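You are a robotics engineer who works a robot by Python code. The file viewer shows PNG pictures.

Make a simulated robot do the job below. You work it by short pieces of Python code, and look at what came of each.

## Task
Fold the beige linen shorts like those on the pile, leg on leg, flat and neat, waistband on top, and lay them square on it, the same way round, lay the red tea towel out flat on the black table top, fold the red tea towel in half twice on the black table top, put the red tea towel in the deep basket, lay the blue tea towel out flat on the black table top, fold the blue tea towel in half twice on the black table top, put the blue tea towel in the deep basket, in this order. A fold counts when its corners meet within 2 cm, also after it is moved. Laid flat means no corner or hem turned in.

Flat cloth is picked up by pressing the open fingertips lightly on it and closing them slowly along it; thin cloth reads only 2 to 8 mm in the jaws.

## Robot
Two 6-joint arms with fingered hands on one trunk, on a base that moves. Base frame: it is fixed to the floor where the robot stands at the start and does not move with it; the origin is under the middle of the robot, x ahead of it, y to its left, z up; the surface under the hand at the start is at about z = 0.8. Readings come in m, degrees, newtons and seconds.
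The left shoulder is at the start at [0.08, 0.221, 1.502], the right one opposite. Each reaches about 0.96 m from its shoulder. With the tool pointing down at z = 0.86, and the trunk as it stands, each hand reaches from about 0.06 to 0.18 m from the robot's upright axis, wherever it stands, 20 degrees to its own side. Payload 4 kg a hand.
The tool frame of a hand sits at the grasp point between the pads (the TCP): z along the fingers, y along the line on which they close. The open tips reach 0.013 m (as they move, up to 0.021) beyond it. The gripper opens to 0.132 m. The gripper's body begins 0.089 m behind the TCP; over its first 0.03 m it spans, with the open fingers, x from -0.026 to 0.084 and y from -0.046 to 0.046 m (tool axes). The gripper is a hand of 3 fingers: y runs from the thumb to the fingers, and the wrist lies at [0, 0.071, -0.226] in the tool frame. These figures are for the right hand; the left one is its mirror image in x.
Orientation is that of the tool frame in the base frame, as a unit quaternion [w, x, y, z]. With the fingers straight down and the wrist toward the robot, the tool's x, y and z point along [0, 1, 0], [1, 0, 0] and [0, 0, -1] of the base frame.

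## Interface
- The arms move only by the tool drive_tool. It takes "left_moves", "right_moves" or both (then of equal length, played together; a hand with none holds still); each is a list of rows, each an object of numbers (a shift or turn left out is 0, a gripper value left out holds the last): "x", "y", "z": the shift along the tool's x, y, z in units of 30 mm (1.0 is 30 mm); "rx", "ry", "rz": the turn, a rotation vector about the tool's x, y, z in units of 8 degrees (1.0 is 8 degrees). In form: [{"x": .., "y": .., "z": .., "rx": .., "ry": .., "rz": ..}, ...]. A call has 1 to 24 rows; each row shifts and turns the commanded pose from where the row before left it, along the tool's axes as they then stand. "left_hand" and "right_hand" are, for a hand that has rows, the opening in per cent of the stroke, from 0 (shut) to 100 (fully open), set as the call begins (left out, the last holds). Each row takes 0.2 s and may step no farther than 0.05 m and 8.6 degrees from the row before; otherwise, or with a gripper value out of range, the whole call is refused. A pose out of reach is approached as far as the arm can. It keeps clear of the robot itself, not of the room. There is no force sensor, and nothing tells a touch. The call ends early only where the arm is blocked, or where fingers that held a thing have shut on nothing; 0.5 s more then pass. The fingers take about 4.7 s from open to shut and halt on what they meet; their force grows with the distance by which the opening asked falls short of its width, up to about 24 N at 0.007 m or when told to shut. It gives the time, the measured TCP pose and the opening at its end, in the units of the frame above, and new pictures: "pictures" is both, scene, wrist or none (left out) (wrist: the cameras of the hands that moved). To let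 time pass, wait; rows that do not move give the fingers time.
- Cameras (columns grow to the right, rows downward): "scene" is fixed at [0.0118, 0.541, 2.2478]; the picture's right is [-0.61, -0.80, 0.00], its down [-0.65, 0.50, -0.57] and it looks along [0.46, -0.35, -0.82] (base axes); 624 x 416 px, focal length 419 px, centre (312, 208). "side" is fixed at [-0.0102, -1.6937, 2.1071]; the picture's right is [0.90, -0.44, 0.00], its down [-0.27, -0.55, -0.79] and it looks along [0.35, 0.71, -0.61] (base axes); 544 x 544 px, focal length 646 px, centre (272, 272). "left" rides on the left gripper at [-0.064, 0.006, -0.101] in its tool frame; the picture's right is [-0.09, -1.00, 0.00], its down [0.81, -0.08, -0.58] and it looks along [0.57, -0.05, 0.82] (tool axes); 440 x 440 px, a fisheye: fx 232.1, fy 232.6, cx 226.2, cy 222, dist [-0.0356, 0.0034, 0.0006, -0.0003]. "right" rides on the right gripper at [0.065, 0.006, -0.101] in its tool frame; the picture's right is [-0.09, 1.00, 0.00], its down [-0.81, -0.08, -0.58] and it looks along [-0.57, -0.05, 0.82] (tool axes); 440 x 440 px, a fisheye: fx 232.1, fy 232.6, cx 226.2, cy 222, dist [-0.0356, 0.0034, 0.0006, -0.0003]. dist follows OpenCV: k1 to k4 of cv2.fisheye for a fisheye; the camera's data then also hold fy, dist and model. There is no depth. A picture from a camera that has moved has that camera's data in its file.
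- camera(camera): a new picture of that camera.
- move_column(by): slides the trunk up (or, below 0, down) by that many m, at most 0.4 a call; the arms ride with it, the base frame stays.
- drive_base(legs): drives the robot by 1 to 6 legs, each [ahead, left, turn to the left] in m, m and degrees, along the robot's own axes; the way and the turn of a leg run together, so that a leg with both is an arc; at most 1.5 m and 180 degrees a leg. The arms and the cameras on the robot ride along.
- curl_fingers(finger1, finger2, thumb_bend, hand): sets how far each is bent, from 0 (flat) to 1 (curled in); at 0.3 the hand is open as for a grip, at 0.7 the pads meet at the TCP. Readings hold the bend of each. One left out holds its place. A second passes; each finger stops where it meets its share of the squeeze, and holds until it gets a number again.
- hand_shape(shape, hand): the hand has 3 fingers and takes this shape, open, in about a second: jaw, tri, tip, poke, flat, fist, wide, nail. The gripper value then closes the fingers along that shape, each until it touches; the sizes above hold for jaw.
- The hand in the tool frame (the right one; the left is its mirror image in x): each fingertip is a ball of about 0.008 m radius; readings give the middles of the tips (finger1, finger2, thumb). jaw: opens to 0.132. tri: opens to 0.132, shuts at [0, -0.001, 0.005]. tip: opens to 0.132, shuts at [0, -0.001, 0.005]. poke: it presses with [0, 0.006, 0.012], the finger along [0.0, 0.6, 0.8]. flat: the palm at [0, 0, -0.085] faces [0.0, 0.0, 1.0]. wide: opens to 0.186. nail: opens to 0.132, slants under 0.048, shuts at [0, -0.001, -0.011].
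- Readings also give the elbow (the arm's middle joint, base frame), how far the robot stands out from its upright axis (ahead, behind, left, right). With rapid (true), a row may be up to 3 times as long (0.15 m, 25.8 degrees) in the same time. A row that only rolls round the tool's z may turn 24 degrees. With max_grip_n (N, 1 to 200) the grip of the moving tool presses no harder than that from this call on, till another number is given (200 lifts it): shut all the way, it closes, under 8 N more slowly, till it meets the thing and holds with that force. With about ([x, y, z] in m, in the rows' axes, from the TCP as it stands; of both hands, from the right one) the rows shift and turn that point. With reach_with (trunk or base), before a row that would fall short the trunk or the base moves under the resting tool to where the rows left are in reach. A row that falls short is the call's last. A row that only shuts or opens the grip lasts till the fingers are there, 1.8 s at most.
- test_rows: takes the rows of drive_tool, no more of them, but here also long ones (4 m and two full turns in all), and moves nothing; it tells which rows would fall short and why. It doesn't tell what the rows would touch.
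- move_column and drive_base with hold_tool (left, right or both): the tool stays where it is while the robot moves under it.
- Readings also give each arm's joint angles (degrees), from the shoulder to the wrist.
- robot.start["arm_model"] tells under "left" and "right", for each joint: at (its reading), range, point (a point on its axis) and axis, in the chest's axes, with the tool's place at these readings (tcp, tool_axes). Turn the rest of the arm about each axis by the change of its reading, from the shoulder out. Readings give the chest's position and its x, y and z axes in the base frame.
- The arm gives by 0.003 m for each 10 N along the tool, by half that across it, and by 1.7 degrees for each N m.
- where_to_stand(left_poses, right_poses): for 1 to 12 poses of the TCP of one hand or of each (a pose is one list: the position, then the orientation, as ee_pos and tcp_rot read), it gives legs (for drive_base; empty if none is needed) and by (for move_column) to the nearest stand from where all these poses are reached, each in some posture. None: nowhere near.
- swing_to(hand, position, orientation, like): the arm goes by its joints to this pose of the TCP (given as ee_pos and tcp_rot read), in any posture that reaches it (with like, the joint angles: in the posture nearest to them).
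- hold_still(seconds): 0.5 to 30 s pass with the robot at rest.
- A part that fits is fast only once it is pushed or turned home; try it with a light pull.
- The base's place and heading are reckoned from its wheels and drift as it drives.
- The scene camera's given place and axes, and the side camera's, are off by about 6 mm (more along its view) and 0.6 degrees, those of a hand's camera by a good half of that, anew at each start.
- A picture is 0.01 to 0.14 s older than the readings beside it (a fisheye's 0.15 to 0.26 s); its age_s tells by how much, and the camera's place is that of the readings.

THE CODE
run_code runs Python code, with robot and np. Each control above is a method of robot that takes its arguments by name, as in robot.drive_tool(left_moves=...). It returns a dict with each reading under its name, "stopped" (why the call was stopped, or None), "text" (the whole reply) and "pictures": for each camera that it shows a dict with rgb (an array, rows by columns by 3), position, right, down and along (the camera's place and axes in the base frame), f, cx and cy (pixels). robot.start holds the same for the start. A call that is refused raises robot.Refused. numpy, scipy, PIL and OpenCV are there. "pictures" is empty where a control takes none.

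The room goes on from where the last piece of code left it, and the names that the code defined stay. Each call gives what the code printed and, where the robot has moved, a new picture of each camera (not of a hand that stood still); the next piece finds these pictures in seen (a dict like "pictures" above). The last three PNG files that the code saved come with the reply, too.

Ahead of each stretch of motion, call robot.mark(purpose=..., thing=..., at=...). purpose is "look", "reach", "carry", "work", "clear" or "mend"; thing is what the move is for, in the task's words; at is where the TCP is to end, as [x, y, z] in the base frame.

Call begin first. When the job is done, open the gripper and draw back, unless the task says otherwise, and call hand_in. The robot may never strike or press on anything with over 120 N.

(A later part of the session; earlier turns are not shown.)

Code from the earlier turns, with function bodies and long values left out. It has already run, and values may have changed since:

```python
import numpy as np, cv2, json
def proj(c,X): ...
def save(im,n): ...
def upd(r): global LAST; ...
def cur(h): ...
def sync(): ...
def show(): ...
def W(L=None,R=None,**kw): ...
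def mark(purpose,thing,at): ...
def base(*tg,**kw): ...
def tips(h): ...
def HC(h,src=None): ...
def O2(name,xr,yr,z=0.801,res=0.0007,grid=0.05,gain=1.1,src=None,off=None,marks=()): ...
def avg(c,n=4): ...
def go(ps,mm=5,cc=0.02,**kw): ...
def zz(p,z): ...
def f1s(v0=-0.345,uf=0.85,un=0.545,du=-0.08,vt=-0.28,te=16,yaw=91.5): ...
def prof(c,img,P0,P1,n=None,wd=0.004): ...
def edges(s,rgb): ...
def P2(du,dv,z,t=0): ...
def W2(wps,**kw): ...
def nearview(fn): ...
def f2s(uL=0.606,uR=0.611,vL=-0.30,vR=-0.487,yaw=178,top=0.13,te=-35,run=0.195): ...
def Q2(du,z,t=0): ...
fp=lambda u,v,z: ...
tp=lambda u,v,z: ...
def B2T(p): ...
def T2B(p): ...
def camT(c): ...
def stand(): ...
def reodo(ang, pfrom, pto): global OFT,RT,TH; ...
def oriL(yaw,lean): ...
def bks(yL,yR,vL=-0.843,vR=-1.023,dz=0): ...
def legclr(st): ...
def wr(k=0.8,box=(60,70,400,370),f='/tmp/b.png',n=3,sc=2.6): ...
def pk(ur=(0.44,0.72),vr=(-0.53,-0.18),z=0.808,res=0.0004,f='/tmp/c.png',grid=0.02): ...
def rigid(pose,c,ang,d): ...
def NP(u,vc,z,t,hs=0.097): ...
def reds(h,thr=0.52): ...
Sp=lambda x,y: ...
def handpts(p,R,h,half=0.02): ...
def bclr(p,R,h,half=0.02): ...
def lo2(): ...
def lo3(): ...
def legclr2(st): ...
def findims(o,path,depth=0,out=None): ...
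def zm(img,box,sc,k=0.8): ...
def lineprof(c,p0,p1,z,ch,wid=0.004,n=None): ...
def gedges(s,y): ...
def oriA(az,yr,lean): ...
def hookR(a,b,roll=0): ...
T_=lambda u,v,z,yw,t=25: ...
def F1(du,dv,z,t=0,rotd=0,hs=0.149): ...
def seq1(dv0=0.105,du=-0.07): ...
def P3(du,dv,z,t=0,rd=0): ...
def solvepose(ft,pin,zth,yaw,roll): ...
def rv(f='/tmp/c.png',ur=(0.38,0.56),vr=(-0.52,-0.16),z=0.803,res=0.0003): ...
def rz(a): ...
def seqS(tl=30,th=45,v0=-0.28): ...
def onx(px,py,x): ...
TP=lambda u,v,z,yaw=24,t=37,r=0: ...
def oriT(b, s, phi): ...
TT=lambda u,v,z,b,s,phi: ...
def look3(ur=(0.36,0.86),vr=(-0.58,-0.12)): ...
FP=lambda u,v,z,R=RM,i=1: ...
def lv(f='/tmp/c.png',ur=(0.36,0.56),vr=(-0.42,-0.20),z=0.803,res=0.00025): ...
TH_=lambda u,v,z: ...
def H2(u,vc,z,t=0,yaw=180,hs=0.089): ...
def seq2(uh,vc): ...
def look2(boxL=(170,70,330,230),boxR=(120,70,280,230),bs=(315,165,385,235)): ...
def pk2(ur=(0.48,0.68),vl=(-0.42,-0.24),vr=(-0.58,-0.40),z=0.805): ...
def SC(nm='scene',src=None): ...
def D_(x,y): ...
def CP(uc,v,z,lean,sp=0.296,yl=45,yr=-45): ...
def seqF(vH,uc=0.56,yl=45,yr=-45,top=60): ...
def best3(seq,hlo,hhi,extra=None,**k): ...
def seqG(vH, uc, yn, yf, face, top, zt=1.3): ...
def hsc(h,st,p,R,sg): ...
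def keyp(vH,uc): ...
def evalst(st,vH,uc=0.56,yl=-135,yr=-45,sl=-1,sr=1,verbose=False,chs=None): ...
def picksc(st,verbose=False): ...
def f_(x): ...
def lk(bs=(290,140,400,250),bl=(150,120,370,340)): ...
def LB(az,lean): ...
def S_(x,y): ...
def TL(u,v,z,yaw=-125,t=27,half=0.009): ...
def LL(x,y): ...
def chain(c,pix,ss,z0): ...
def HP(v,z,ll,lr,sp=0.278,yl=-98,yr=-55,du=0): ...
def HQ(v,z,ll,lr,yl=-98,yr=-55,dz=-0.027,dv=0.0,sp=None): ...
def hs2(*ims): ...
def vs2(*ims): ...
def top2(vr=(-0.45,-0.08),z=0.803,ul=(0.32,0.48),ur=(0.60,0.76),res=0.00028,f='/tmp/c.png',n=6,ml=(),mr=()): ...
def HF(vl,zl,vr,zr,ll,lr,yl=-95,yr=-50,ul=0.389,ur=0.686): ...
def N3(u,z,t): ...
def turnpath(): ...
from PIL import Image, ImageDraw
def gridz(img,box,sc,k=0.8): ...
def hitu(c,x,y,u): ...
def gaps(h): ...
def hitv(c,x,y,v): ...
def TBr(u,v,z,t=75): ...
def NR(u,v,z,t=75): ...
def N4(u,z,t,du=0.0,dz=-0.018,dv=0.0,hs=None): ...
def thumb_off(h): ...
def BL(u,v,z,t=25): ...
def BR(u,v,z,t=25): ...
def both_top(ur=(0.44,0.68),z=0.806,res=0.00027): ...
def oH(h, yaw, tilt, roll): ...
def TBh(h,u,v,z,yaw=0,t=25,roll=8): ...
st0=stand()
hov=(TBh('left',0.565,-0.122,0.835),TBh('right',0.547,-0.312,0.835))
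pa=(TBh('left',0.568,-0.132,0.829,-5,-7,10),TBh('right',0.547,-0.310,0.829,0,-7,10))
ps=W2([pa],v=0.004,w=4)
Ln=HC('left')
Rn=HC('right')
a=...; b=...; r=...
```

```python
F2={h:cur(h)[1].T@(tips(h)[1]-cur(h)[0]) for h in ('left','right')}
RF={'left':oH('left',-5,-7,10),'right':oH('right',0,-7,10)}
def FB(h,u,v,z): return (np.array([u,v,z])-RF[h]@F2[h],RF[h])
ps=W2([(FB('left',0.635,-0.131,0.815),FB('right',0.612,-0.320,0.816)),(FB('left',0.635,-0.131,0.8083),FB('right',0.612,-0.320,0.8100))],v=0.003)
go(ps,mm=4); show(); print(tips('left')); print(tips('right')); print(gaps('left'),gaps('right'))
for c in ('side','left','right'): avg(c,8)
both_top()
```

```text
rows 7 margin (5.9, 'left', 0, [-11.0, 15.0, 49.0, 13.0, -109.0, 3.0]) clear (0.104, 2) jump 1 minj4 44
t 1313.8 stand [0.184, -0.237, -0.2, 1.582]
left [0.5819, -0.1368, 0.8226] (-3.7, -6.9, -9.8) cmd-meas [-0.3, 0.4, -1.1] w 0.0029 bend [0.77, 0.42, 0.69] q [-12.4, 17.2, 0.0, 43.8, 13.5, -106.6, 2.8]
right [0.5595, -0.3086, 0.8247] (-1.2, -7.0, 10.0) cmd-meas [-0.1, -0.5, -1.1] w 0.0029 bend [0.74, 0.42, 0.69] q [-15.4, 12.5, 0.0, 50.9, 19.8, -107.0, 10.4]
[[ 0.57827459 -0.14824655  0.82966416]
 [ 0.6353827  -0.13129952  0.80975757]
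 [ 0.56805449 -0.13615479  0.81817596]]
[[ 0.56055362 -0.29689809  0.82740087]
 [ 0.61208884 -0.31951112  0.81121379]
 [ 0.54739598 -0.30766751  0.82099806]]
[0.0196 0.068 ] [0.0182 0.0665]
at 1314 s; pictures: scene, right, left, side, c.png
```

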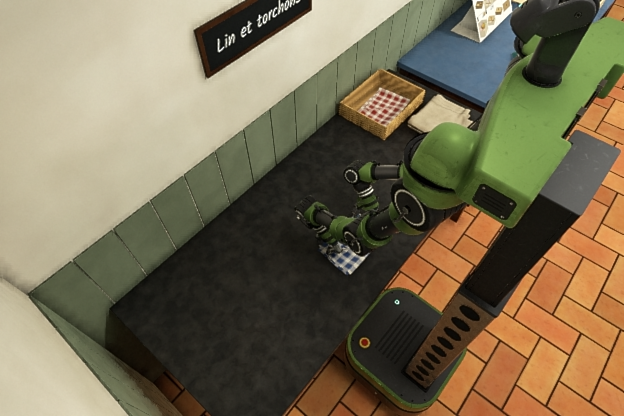

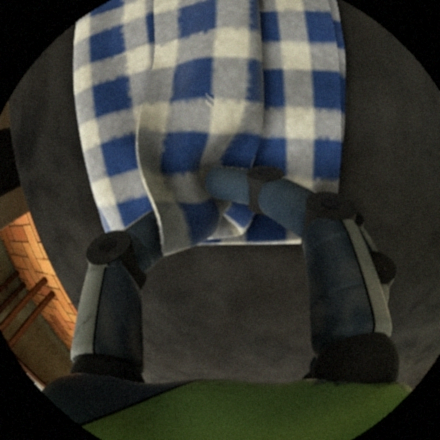

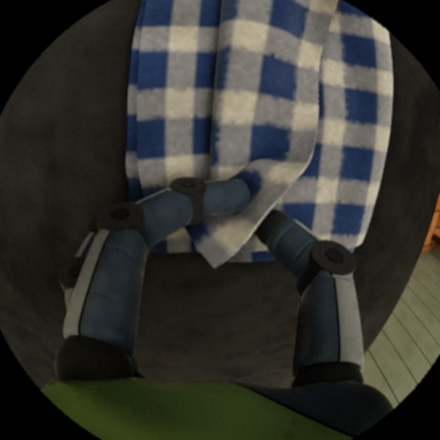

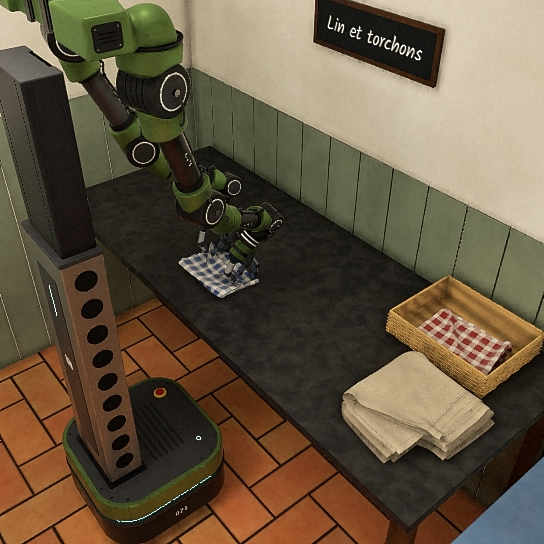

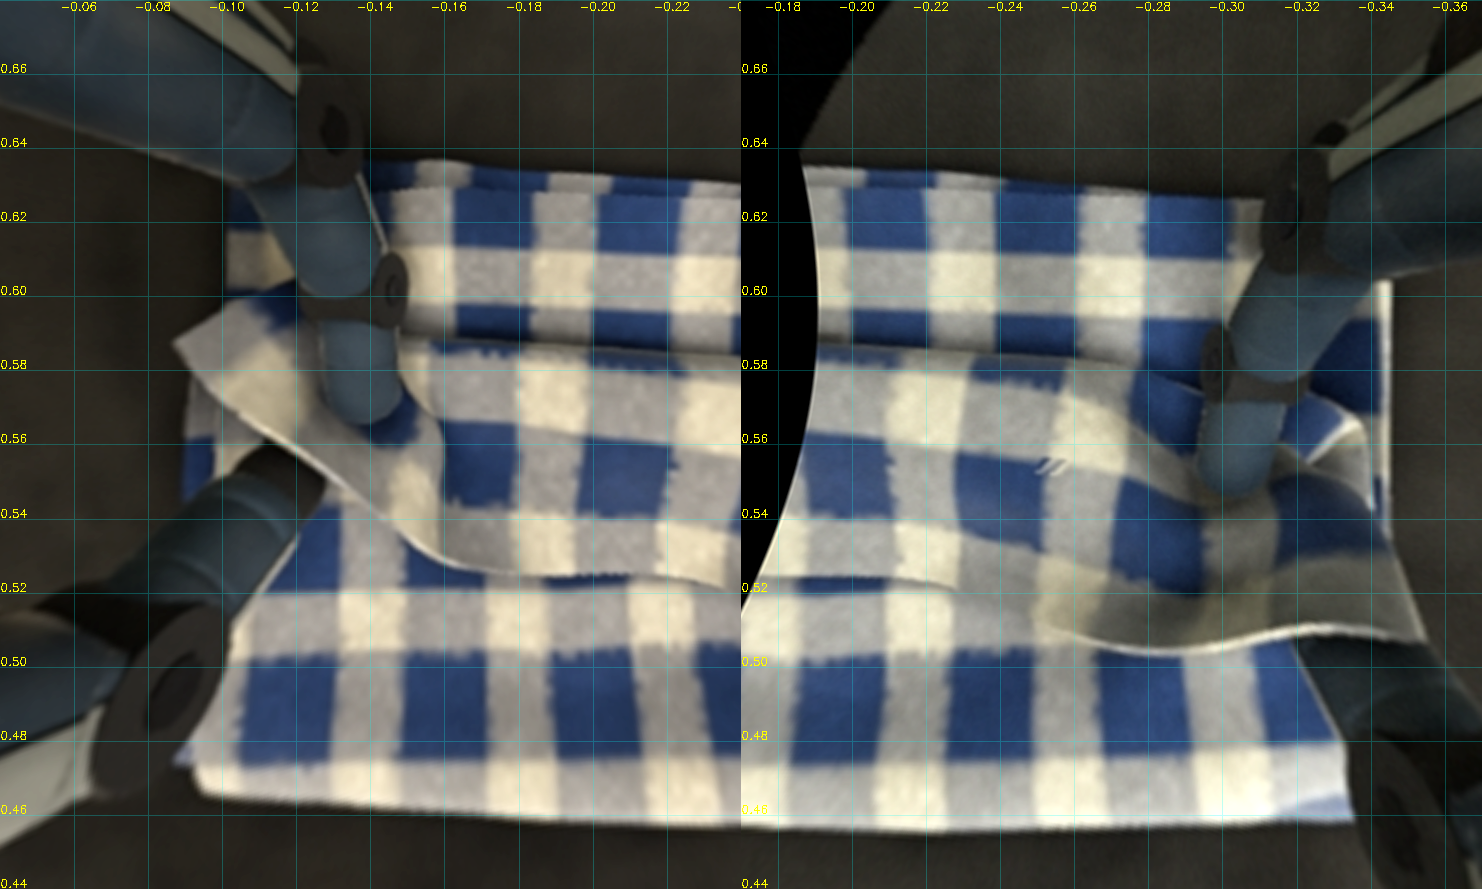

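```python
go(W2([(FB('left',0.635,-0.131,0.8073),FB('right',0.612,-0.320,0.8104))],v=0.003),mm=4)
ps=W(R=[FB('right',0.6125,-0.336,0.8104)],v=0.0025)
go(ps,mm=4); show(); print(tips('left')[1],tips('right')[1]); print(gaps('left'),gaps('right'))
for c in ('left','right'): avg(c,8)
both_top()
```

```text
rows 1 margin (8.7, 'right', 0, [-16.0, 12.0, 51.0, 20.0, -106.0, 11.0]) clear (0.104, 0) jump 0 minj4 43
rows 8 margin (7.8, 'right', 7, [-14.0, 11.0, 52.0, 18.0, -107.0, 9.0]) clear (0.105, 0) jump 0 minj4 51
t 1316.9 stand [0.184, -0.237, -0.2, 1.582]
left [0.5839, -0.1366, 0.8232] (-3.8, -6.3, -9.7) cmd-meas [-2.3, 0.3, -2.7] w 0.0029 bend [0.77, 0.43, 0.69] q [-12.4, 16.9, 0.0, 44.5, 13.4, -106.4, 2.8]
right [0.5597, -0.3246, 0.8245] (-1.2, -7.0, 10.0) cmd-meas [0.3, -0.4, -0.5] w 0.0029 bend [0.74, 0.42, 0.69] q [-13.2, 11.8, 0.0, 51.8, 18.2, -107.9, 8.5]
[ 0.63583197 -0.13015406  0.80839371] [ 0.61224349 -0.33548429  0.81102521]
[0.0196 0.0668] [0.0182 0.0665]
at 1317 s; pictures: scene, right, side, c.png
```

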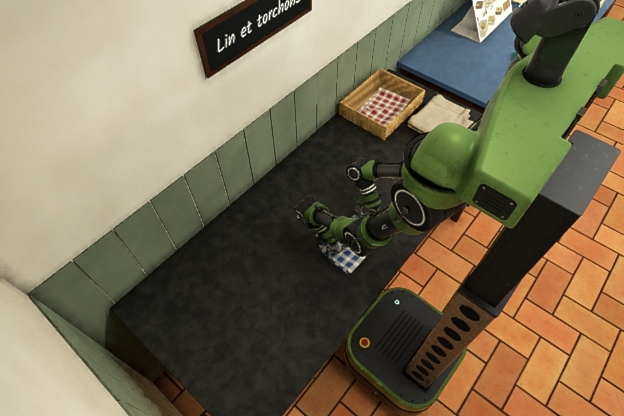

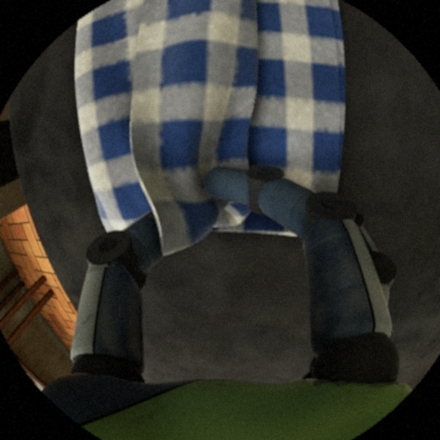

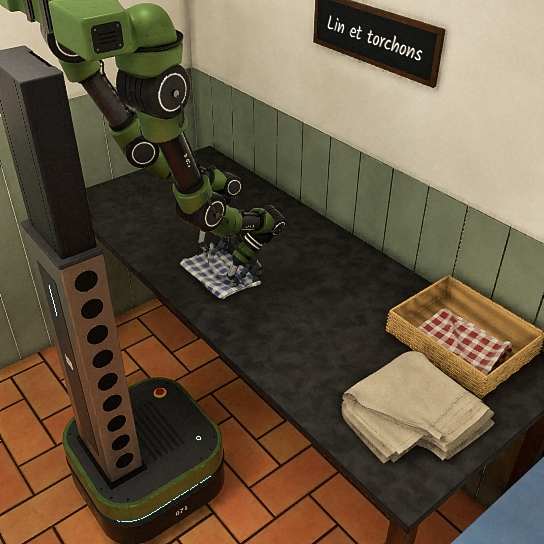

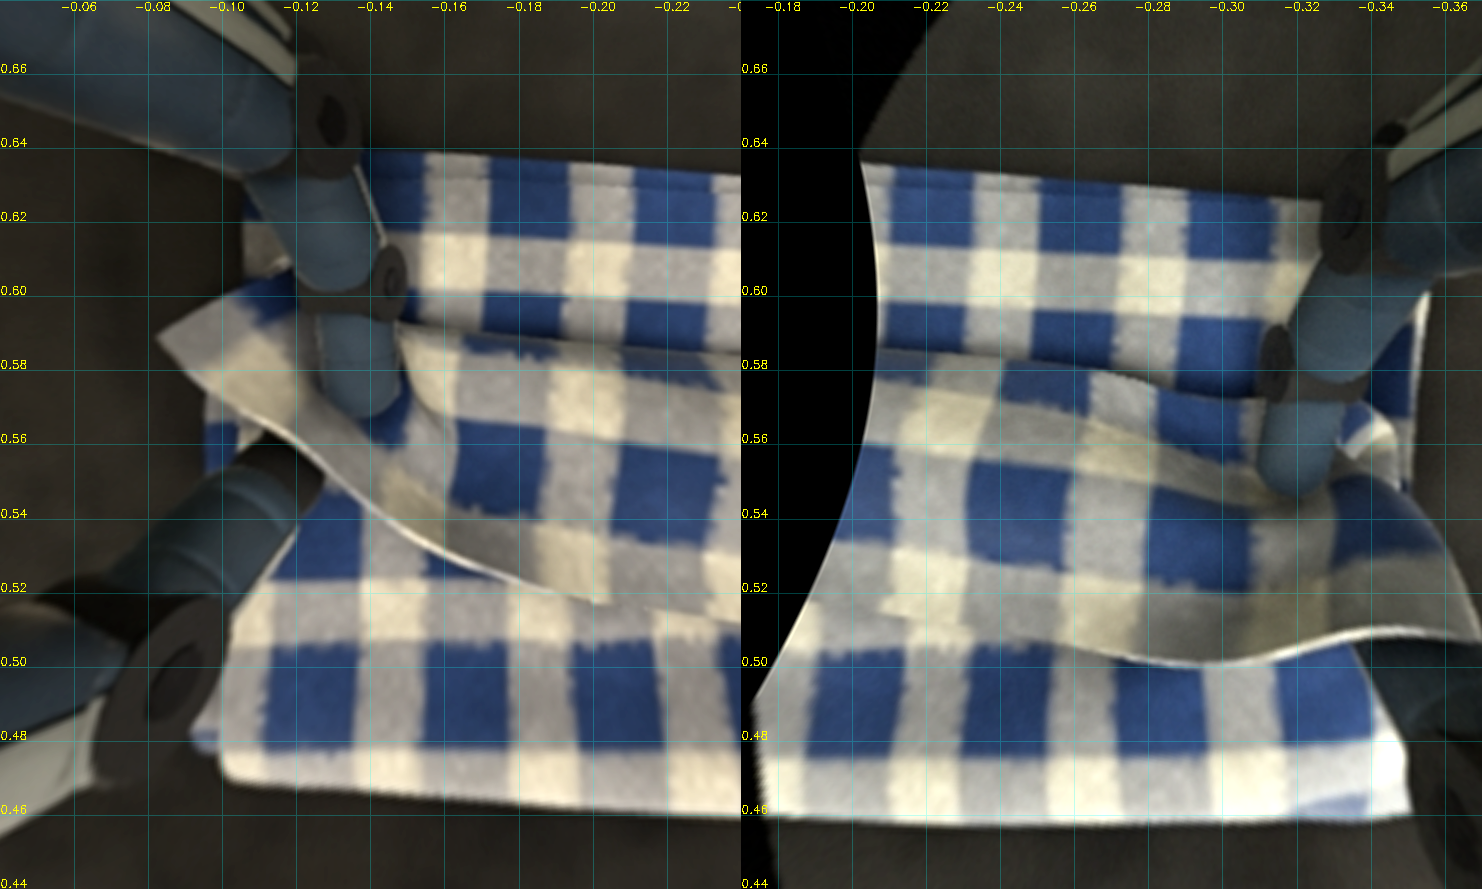

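```python
ps=W(R=[FB('right',0.6125,-0.335,0.816),FB('right',0.613,-0.323,0.817),FB('right',0.613,-0.321,0.8101)],v=0.006)
go(ps,mm=4)
ps=W(R=[FB('right',0.614,-0.339,0.8101)],v=0.0025)
go(ps,mm=4); show(); print(tips('left')[1],tips('right')[1]); print(gaps('left'),gaps('right'))
for c in ('left','right'): avg(c,8)
both_top()
```

```text
rows 6 margin (6.6, 'right', 1, [-14.0, 11.0, 54.0, 19.0, -108.0, 10.0]) clear (0.105, 4) jump 2 minj4 50
rows 9 margin (7.8, 'right', 8, [-13.0, 11.0, 51.0, 18.0, -107.0, 8.0]) clear (0.106, 0) jump 0 minj4 51
t 1321.3 stand [0.184, -0.237, -0.2, 1.582]
left [0.5834, -0.1367, 0.8225] (-3.9, -6.1, -9.7) cmd-meas [-1.8, 0.3, -2.0] w 0.0029 bend [0.77, 0.42, 0.69] q [-12.4, 16.8, 0.0, 44.5, 13.4, -106.3, 2.8]
right [0.5612, -0.3271, 0.8242] (-1.1, -7.0, 10.1) cmd-meas [0.3, -0.9, -0.5] w 0.0029 bend [0.74, 0.42, 0.7] q [-12.8, 12.0, 0.0, 51.6, 17.9, -107.9, 8.1]
[ 0.63667805 -0.13005334  0.80867755] [ 0.61379802 -0.33798455  0.81078723]
[0.0196 0.068 ] [0.0182 0.0665]
at 1322 s; pictures: scene, side, c.png
```

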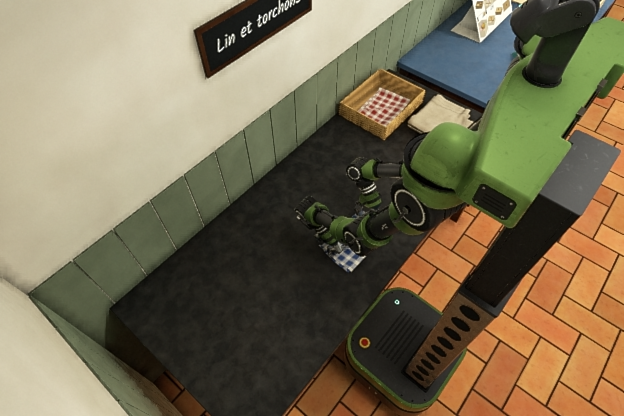

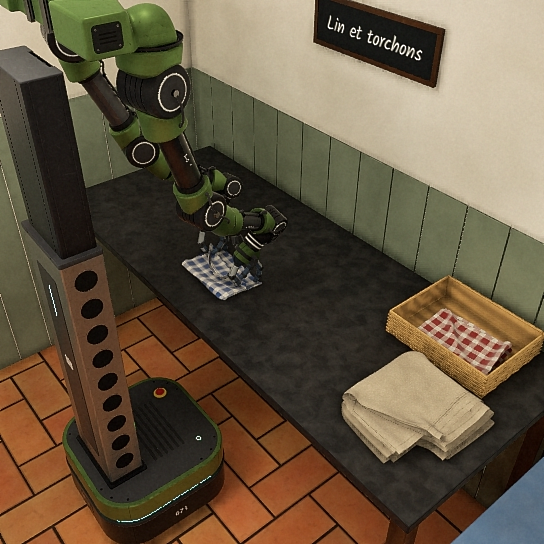

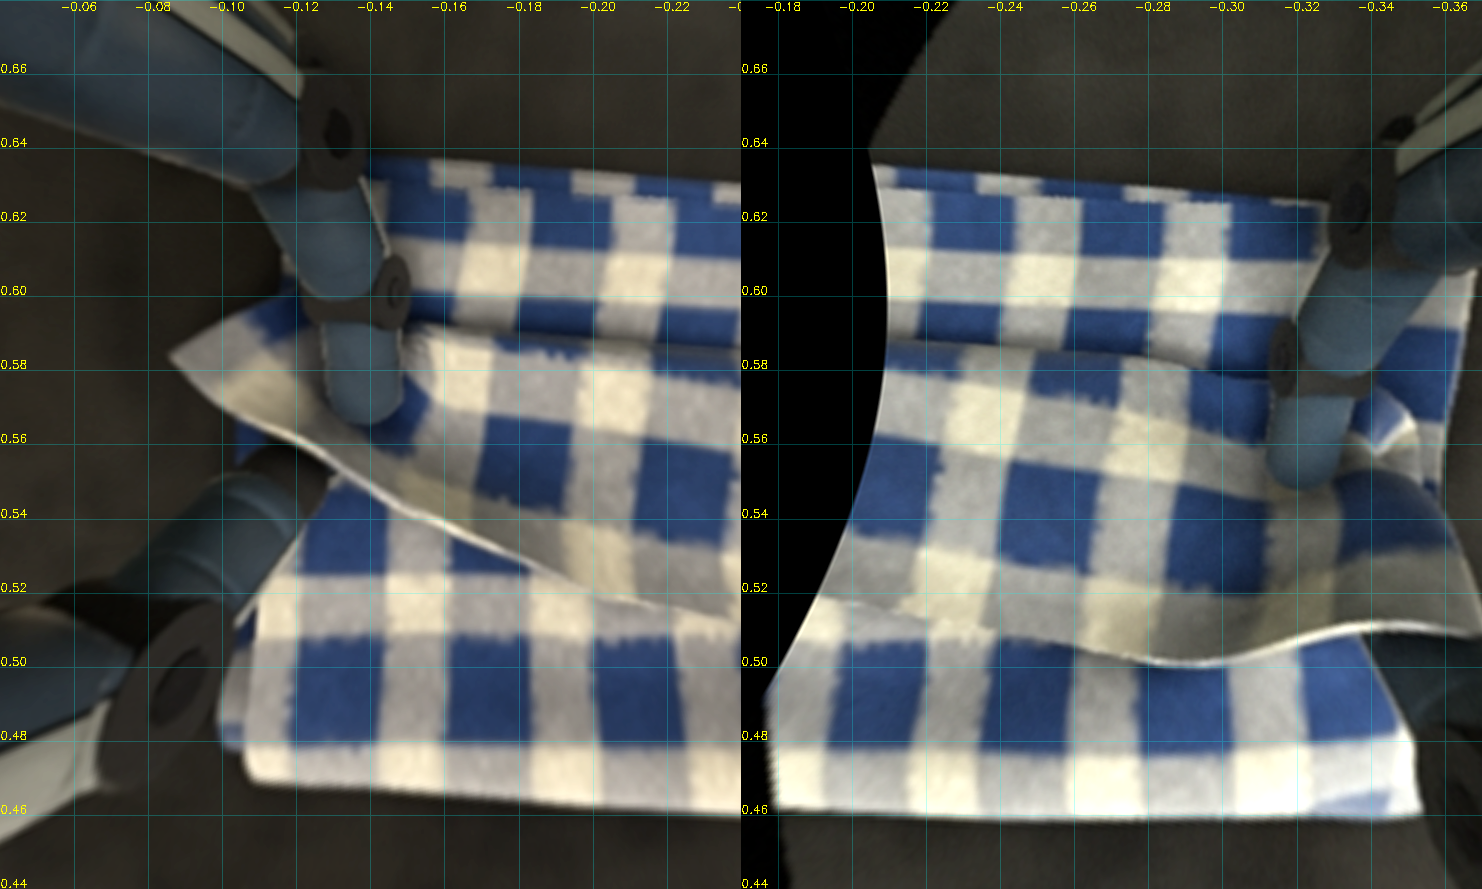

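```python
mark('work','second fold of the blue tea towel: lay edge on edge',[0.60,-0.13,0.828])
ps=W2([(FB('left',0.6355,-0.131,0.818),FB('right',0.614,-0.339,0.819)),(TBh('left',0.583,-0.131,0.825,-5,-4,8),TBh('right',0.553,-0.331,0.827,-5,-4,8))],v=0.005)
go(ps,mm=4); show(); print(tips('left')); print(tips('right')); print(gaps('left'),gaps('right'))
for c in ('side','left','right'): avg(c,8)
def both_top(ur=(0.44,0.68),z=0.806,res=0.00027,vl=(-0.26,-0.06),vr=(-0.40,-0.20)):
    a=O2('left',ur,vl,z=z,res=res,grid=0.02,gain=1.3); b=O2('right',ur,vr,z=z,res=res,grid=0.02,gain=1.3)
    save(hs2(a,b),'/tmp/c.png')
save(zm(seen['side']['rgb'],(170,220,275,310),11,0.7),'/tmp/b.png')
both_top()
```

```text
rows 7 margin (6.1, 'right', 2, [-13.0, 10.0, 56.0, 18.0, -109.0, 10.0]) clear (0.123, 1) jump 2 minj4 45
t 1323.7 stand [0.184, -0.237, -0.2, 1.582]
left [0.5979, -0.1313, 0.8303] (-4.8, -4.2, -7.6) cmd-meas [-0.2, 0.5, -0.4] w 0.0029 bend [0.77, 0.42, 0.69] q [-12.6, 16.4, 0.0, 47.6, 11.4, -107.1, 3.8]
right [0.5645, -0.3322, 0.8318] (-5.5, -4.0, 8.1) cmd-meas [0.4, -0.6, -0.5] w 0.0029 bend [0.74, 0.42, 0.7] q [-12.6, 8.2, 0.0, 59.3, 19.1, -107.8, 14.0]
[[ 0.59380304 -0.14297975  0.83678501]
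 [ 0.65168696 -0.12490749  0.81856209]
 [ 0.58428703 -0.13036856  0.82525057]]
[[ 0.56635218 -0.32050639  0.83414173]
 [ 0.61651591 -0.34790329  0.8214036 ]
 [ 0.55265633 -0.33039567  0.827454  ]]
[0.0196 0.068 ] [0.0182 0.0665]
at 1326 s; pictures: scene, right, left, side, b.png, c.png
```

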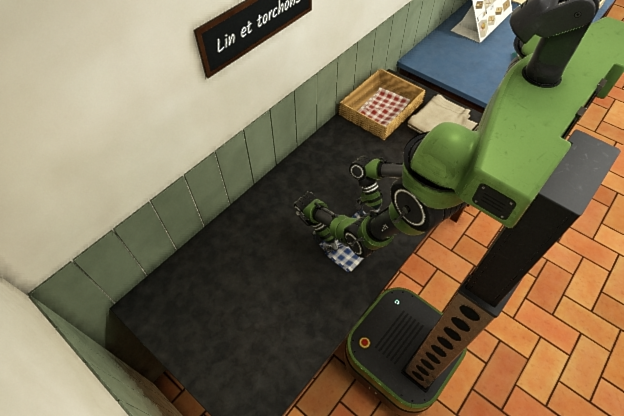

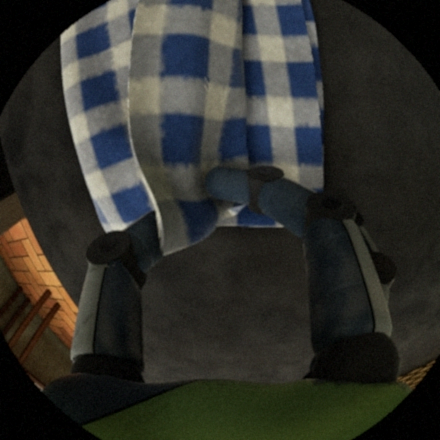

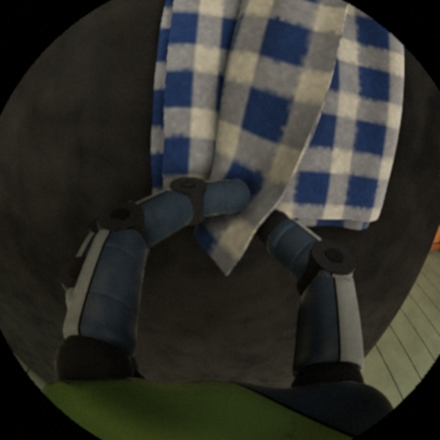

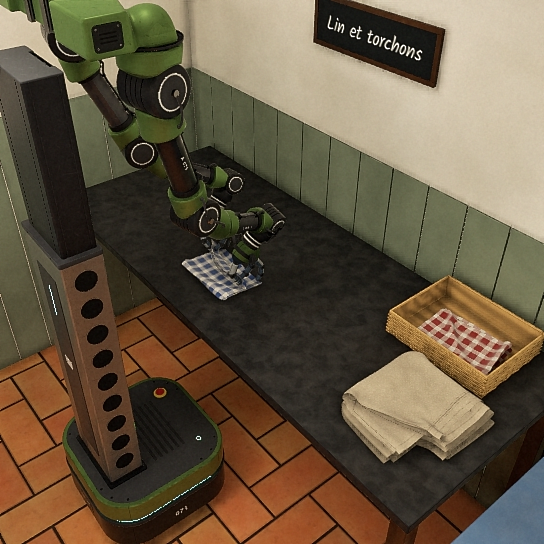

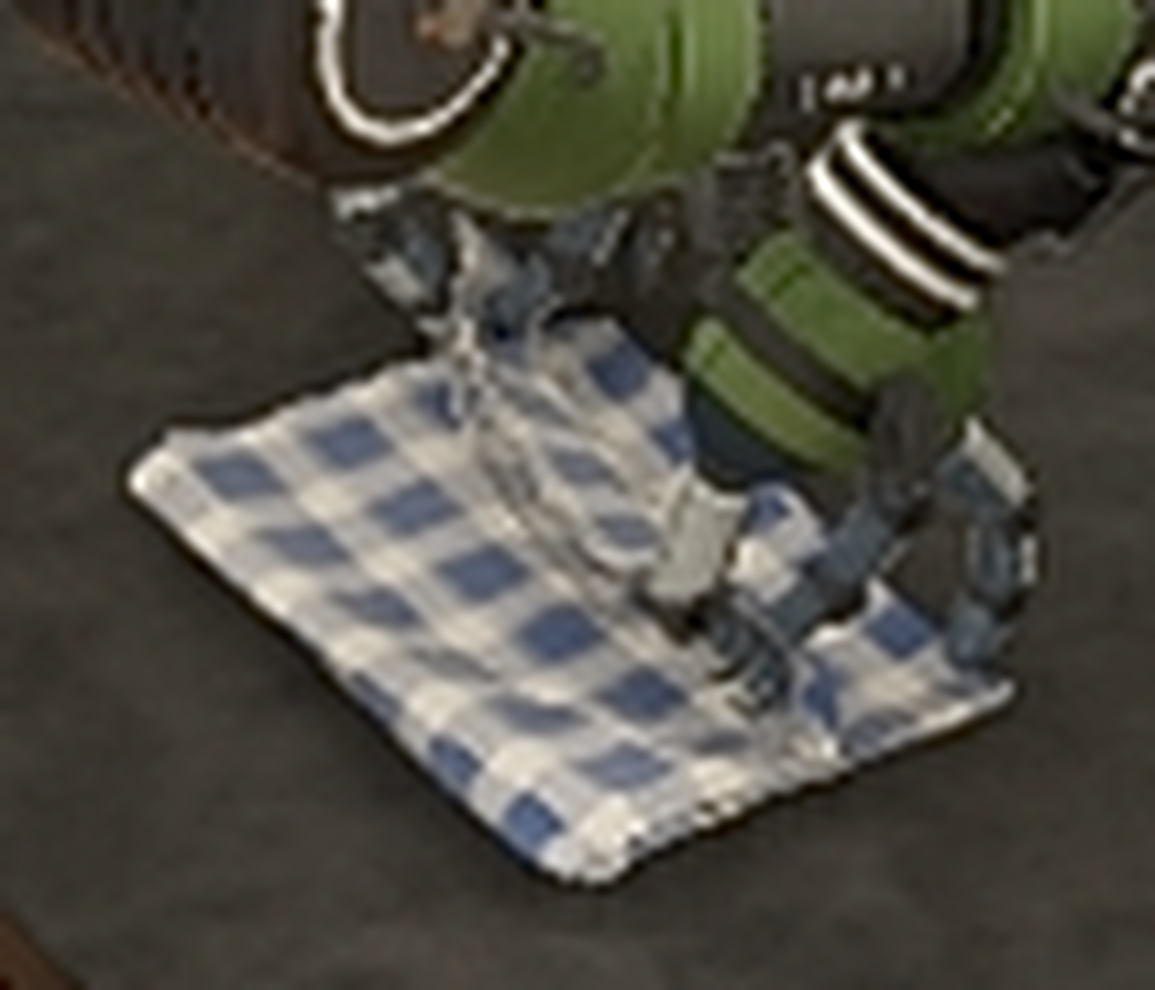

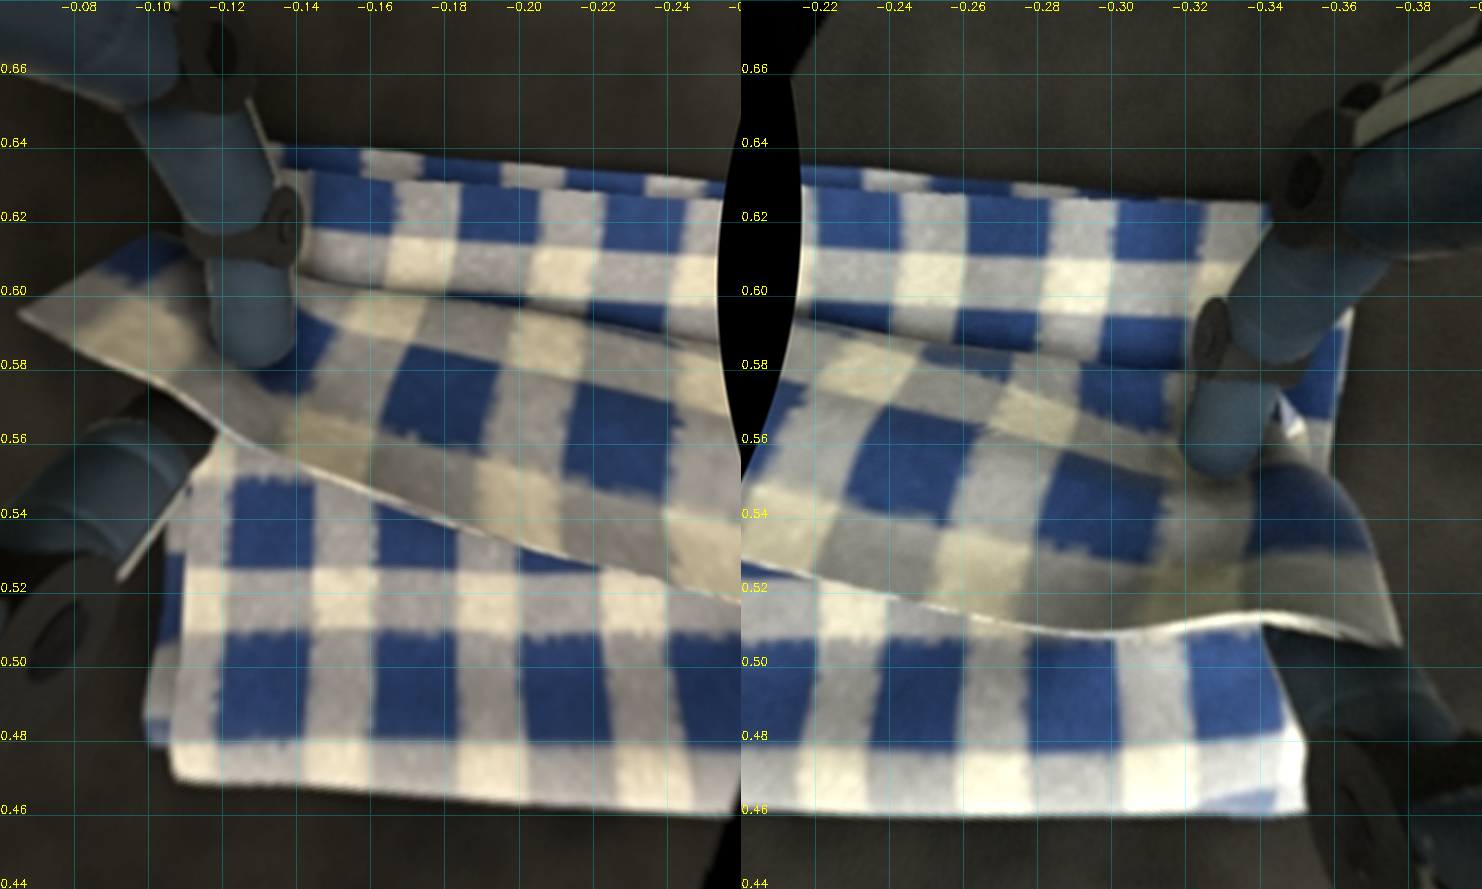

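```python
ps=W2([(TBh('left',0.548,-0.128,0.872,-5,8,8),TBh('right',0.522,-0.326,0.865,-5,8,8)),(TBh('left',0.495,-0.123,0.912,-5,20,8),TBh('right',0.478,-0.321,0.896,-5,20,8)),(TBh('left',0.475,-0.121,0.908,-5,22,8),TBh('right',0.458,-0.319,0.890,-5,22,8))],v=0.012)
go(ps,mm=4); upd(robot.hold_still(seconds=0.5)); show(); print(gaps('left'),gaps('right'))
for c in ('side','left','right'): avg(c,8)
save(zm(seen['side']['rgb'],(165,215,275,310),10,0.7),'/tmp/b.png')
both_top(ur=(0.42,0.68))
```

```text
rows 15 margin (4.4, 'left', 4, [-13.0, -1.0, 79.0, 12.0, -111.0, 6.0]) clear (0.132, 14) jump 8 minj4 53
t 1334.1 stand [0.184, -0.237, -0.2, 1.582]
left [0.4859, -0.1208, 0.9192] (-8.2, 22.5, -6.8) cmd-meas [0.1, 0.3, -0.4] w 0.0029 bend [0.77, 0.42, 0.69] q [-19.3, -23.7, 0.0, 108.2, 10.5, -100.5, 10.4]
right [0.4669, -0.3201, 0.899] (-2.1, 22.3, 6.8) cmd-meas [-0.1, -0.4, 0.1] w 0.0029 bend [0.74, 0.42, 0.7] q [-30.1, -24.1, 0.0, 105.0, 15.6, -92.4, 30.1]
[0.0196 0.068 ] [0.0182 0.0665]
at 1334 s; pictures: scene, right, left, side, b.png, c.png
```

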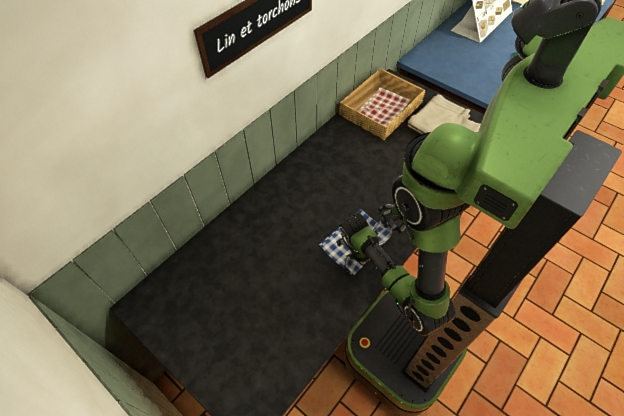

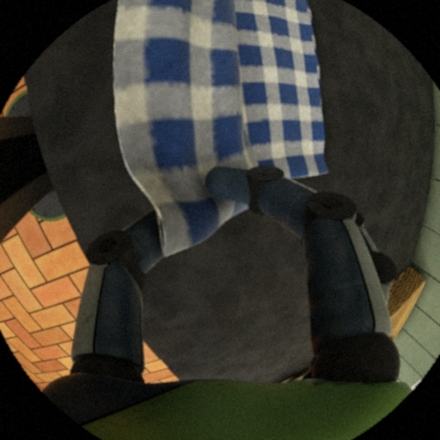

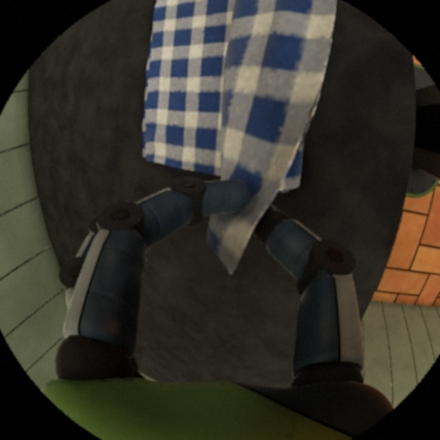

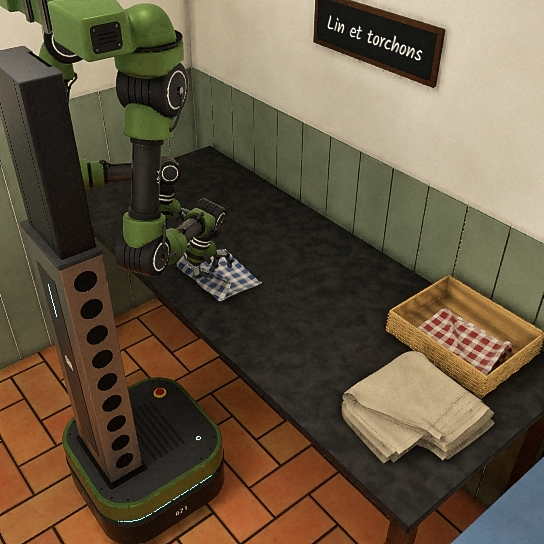

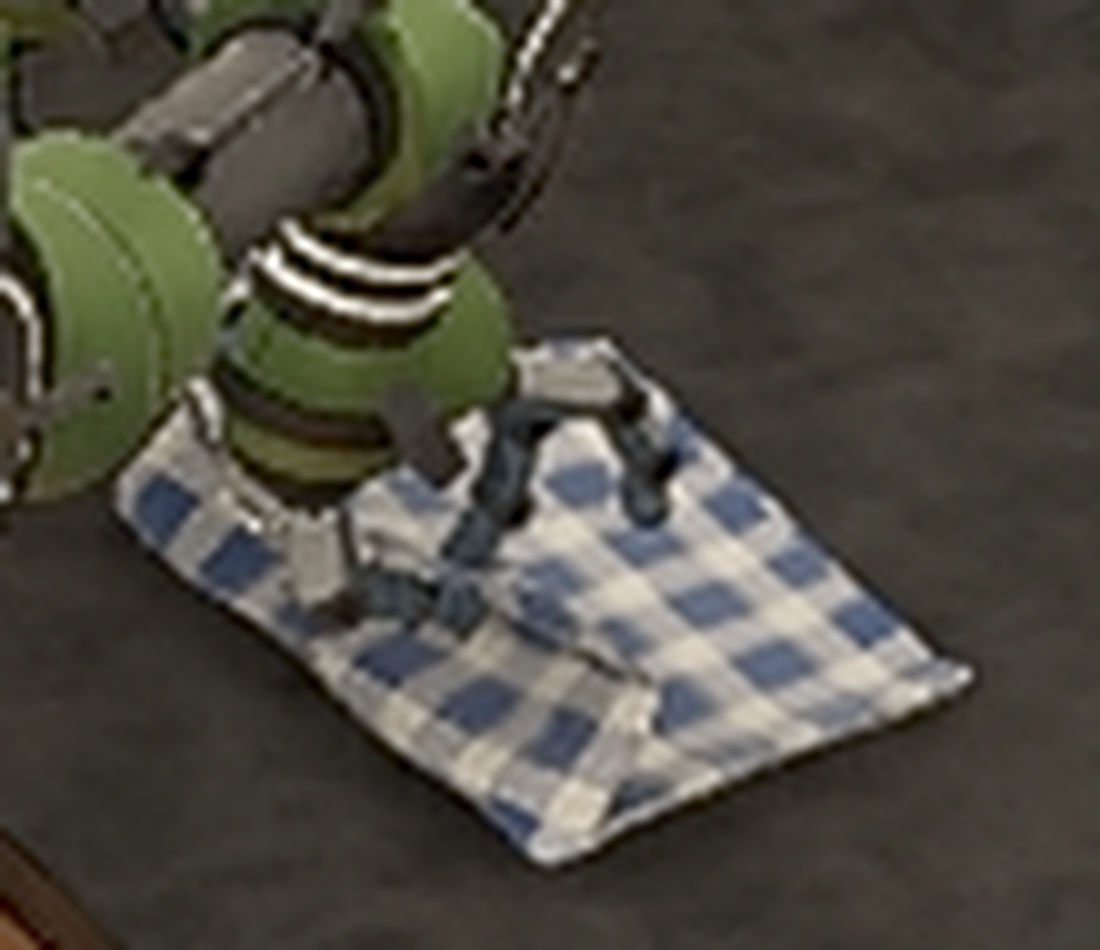

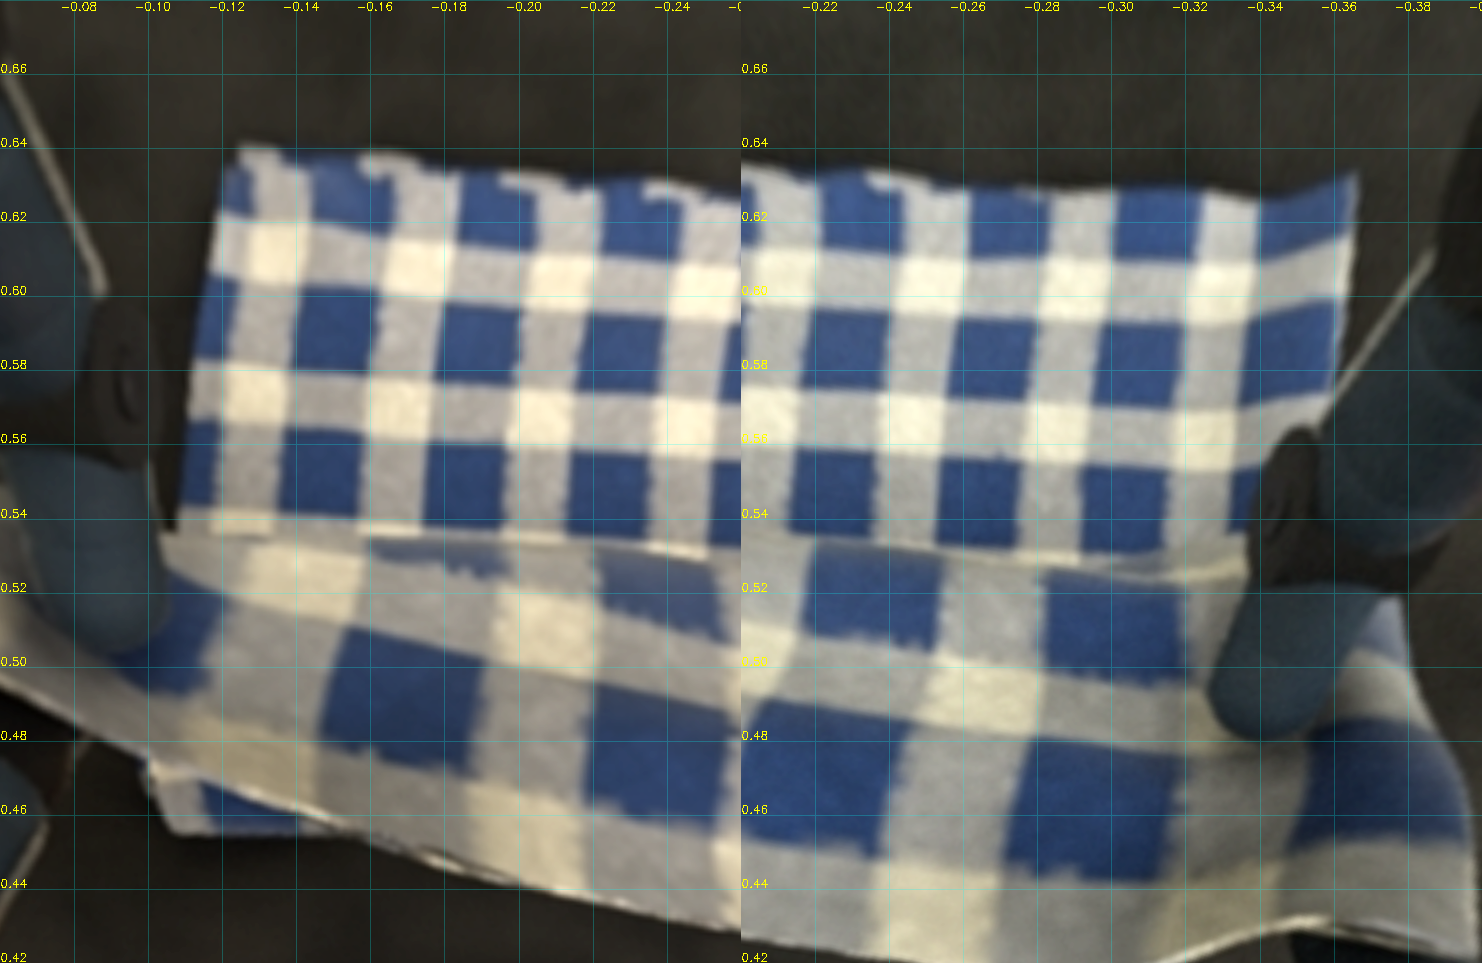

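```python
ps=W2([(TBh('left',0.515,-0.125,0.885,-5,16,8),TBh('right',0.492,-0.323,0.873,-5,16,8)),(TBh('left',0.550,-0.128,0.853,-5,5,8),TBh('right',0.521,-0.327,0.849,-5,5,8)),(TBh('left',0.573,-0.131,0.825,-5,-4,8),TBh('right',0.541,-0.330,0.827,-5,-4,8))],v=0.009)
go(ps,mm=4); show(); print(gaps('left'),gaps('right'))
for c in ('side','left','right'): avg(c,8)
save(zm(seen['side']['rgb'],(165,215,275,310),10,0.7),'/tmp/b.png')
both_top()
```

```text
rows 17 margin (5.6, 'left', 11, [-13.0, 0.0, 75.0, 12.0, -109.0, 6.0]) clear (0.132, 4) jump 6 minj4 52
t 1338.0 stand [0.184, -0.237, -0.2, 1.582]
left [0.5873, -0.1315, 0.8302] (-4.7, -3.9, -8.0) cmd-meas [0.3, 0.7, -0.3] w 0.0029 bend [0.77, 0.42, 0.69] q [-12.7, 13.9, 0.0, 51.3, 11.9, -107.9, 4.1]
right [0.553, -0.3311, 0.8312] (-5.5, -4.1, 7.9) cmd-meas [-0.2, -0.7, 0.1] w 0.0029 bend [0.74, 0.42, 0.7] q [-13.2, 6.4, 0.0, 61.5, 19.5, -108.1, 14.8]
[0.0196 0.068 ] [0.0182 0.0665]
at 1338 s; pictures: scene, right, left, side, b.png, c.png
```

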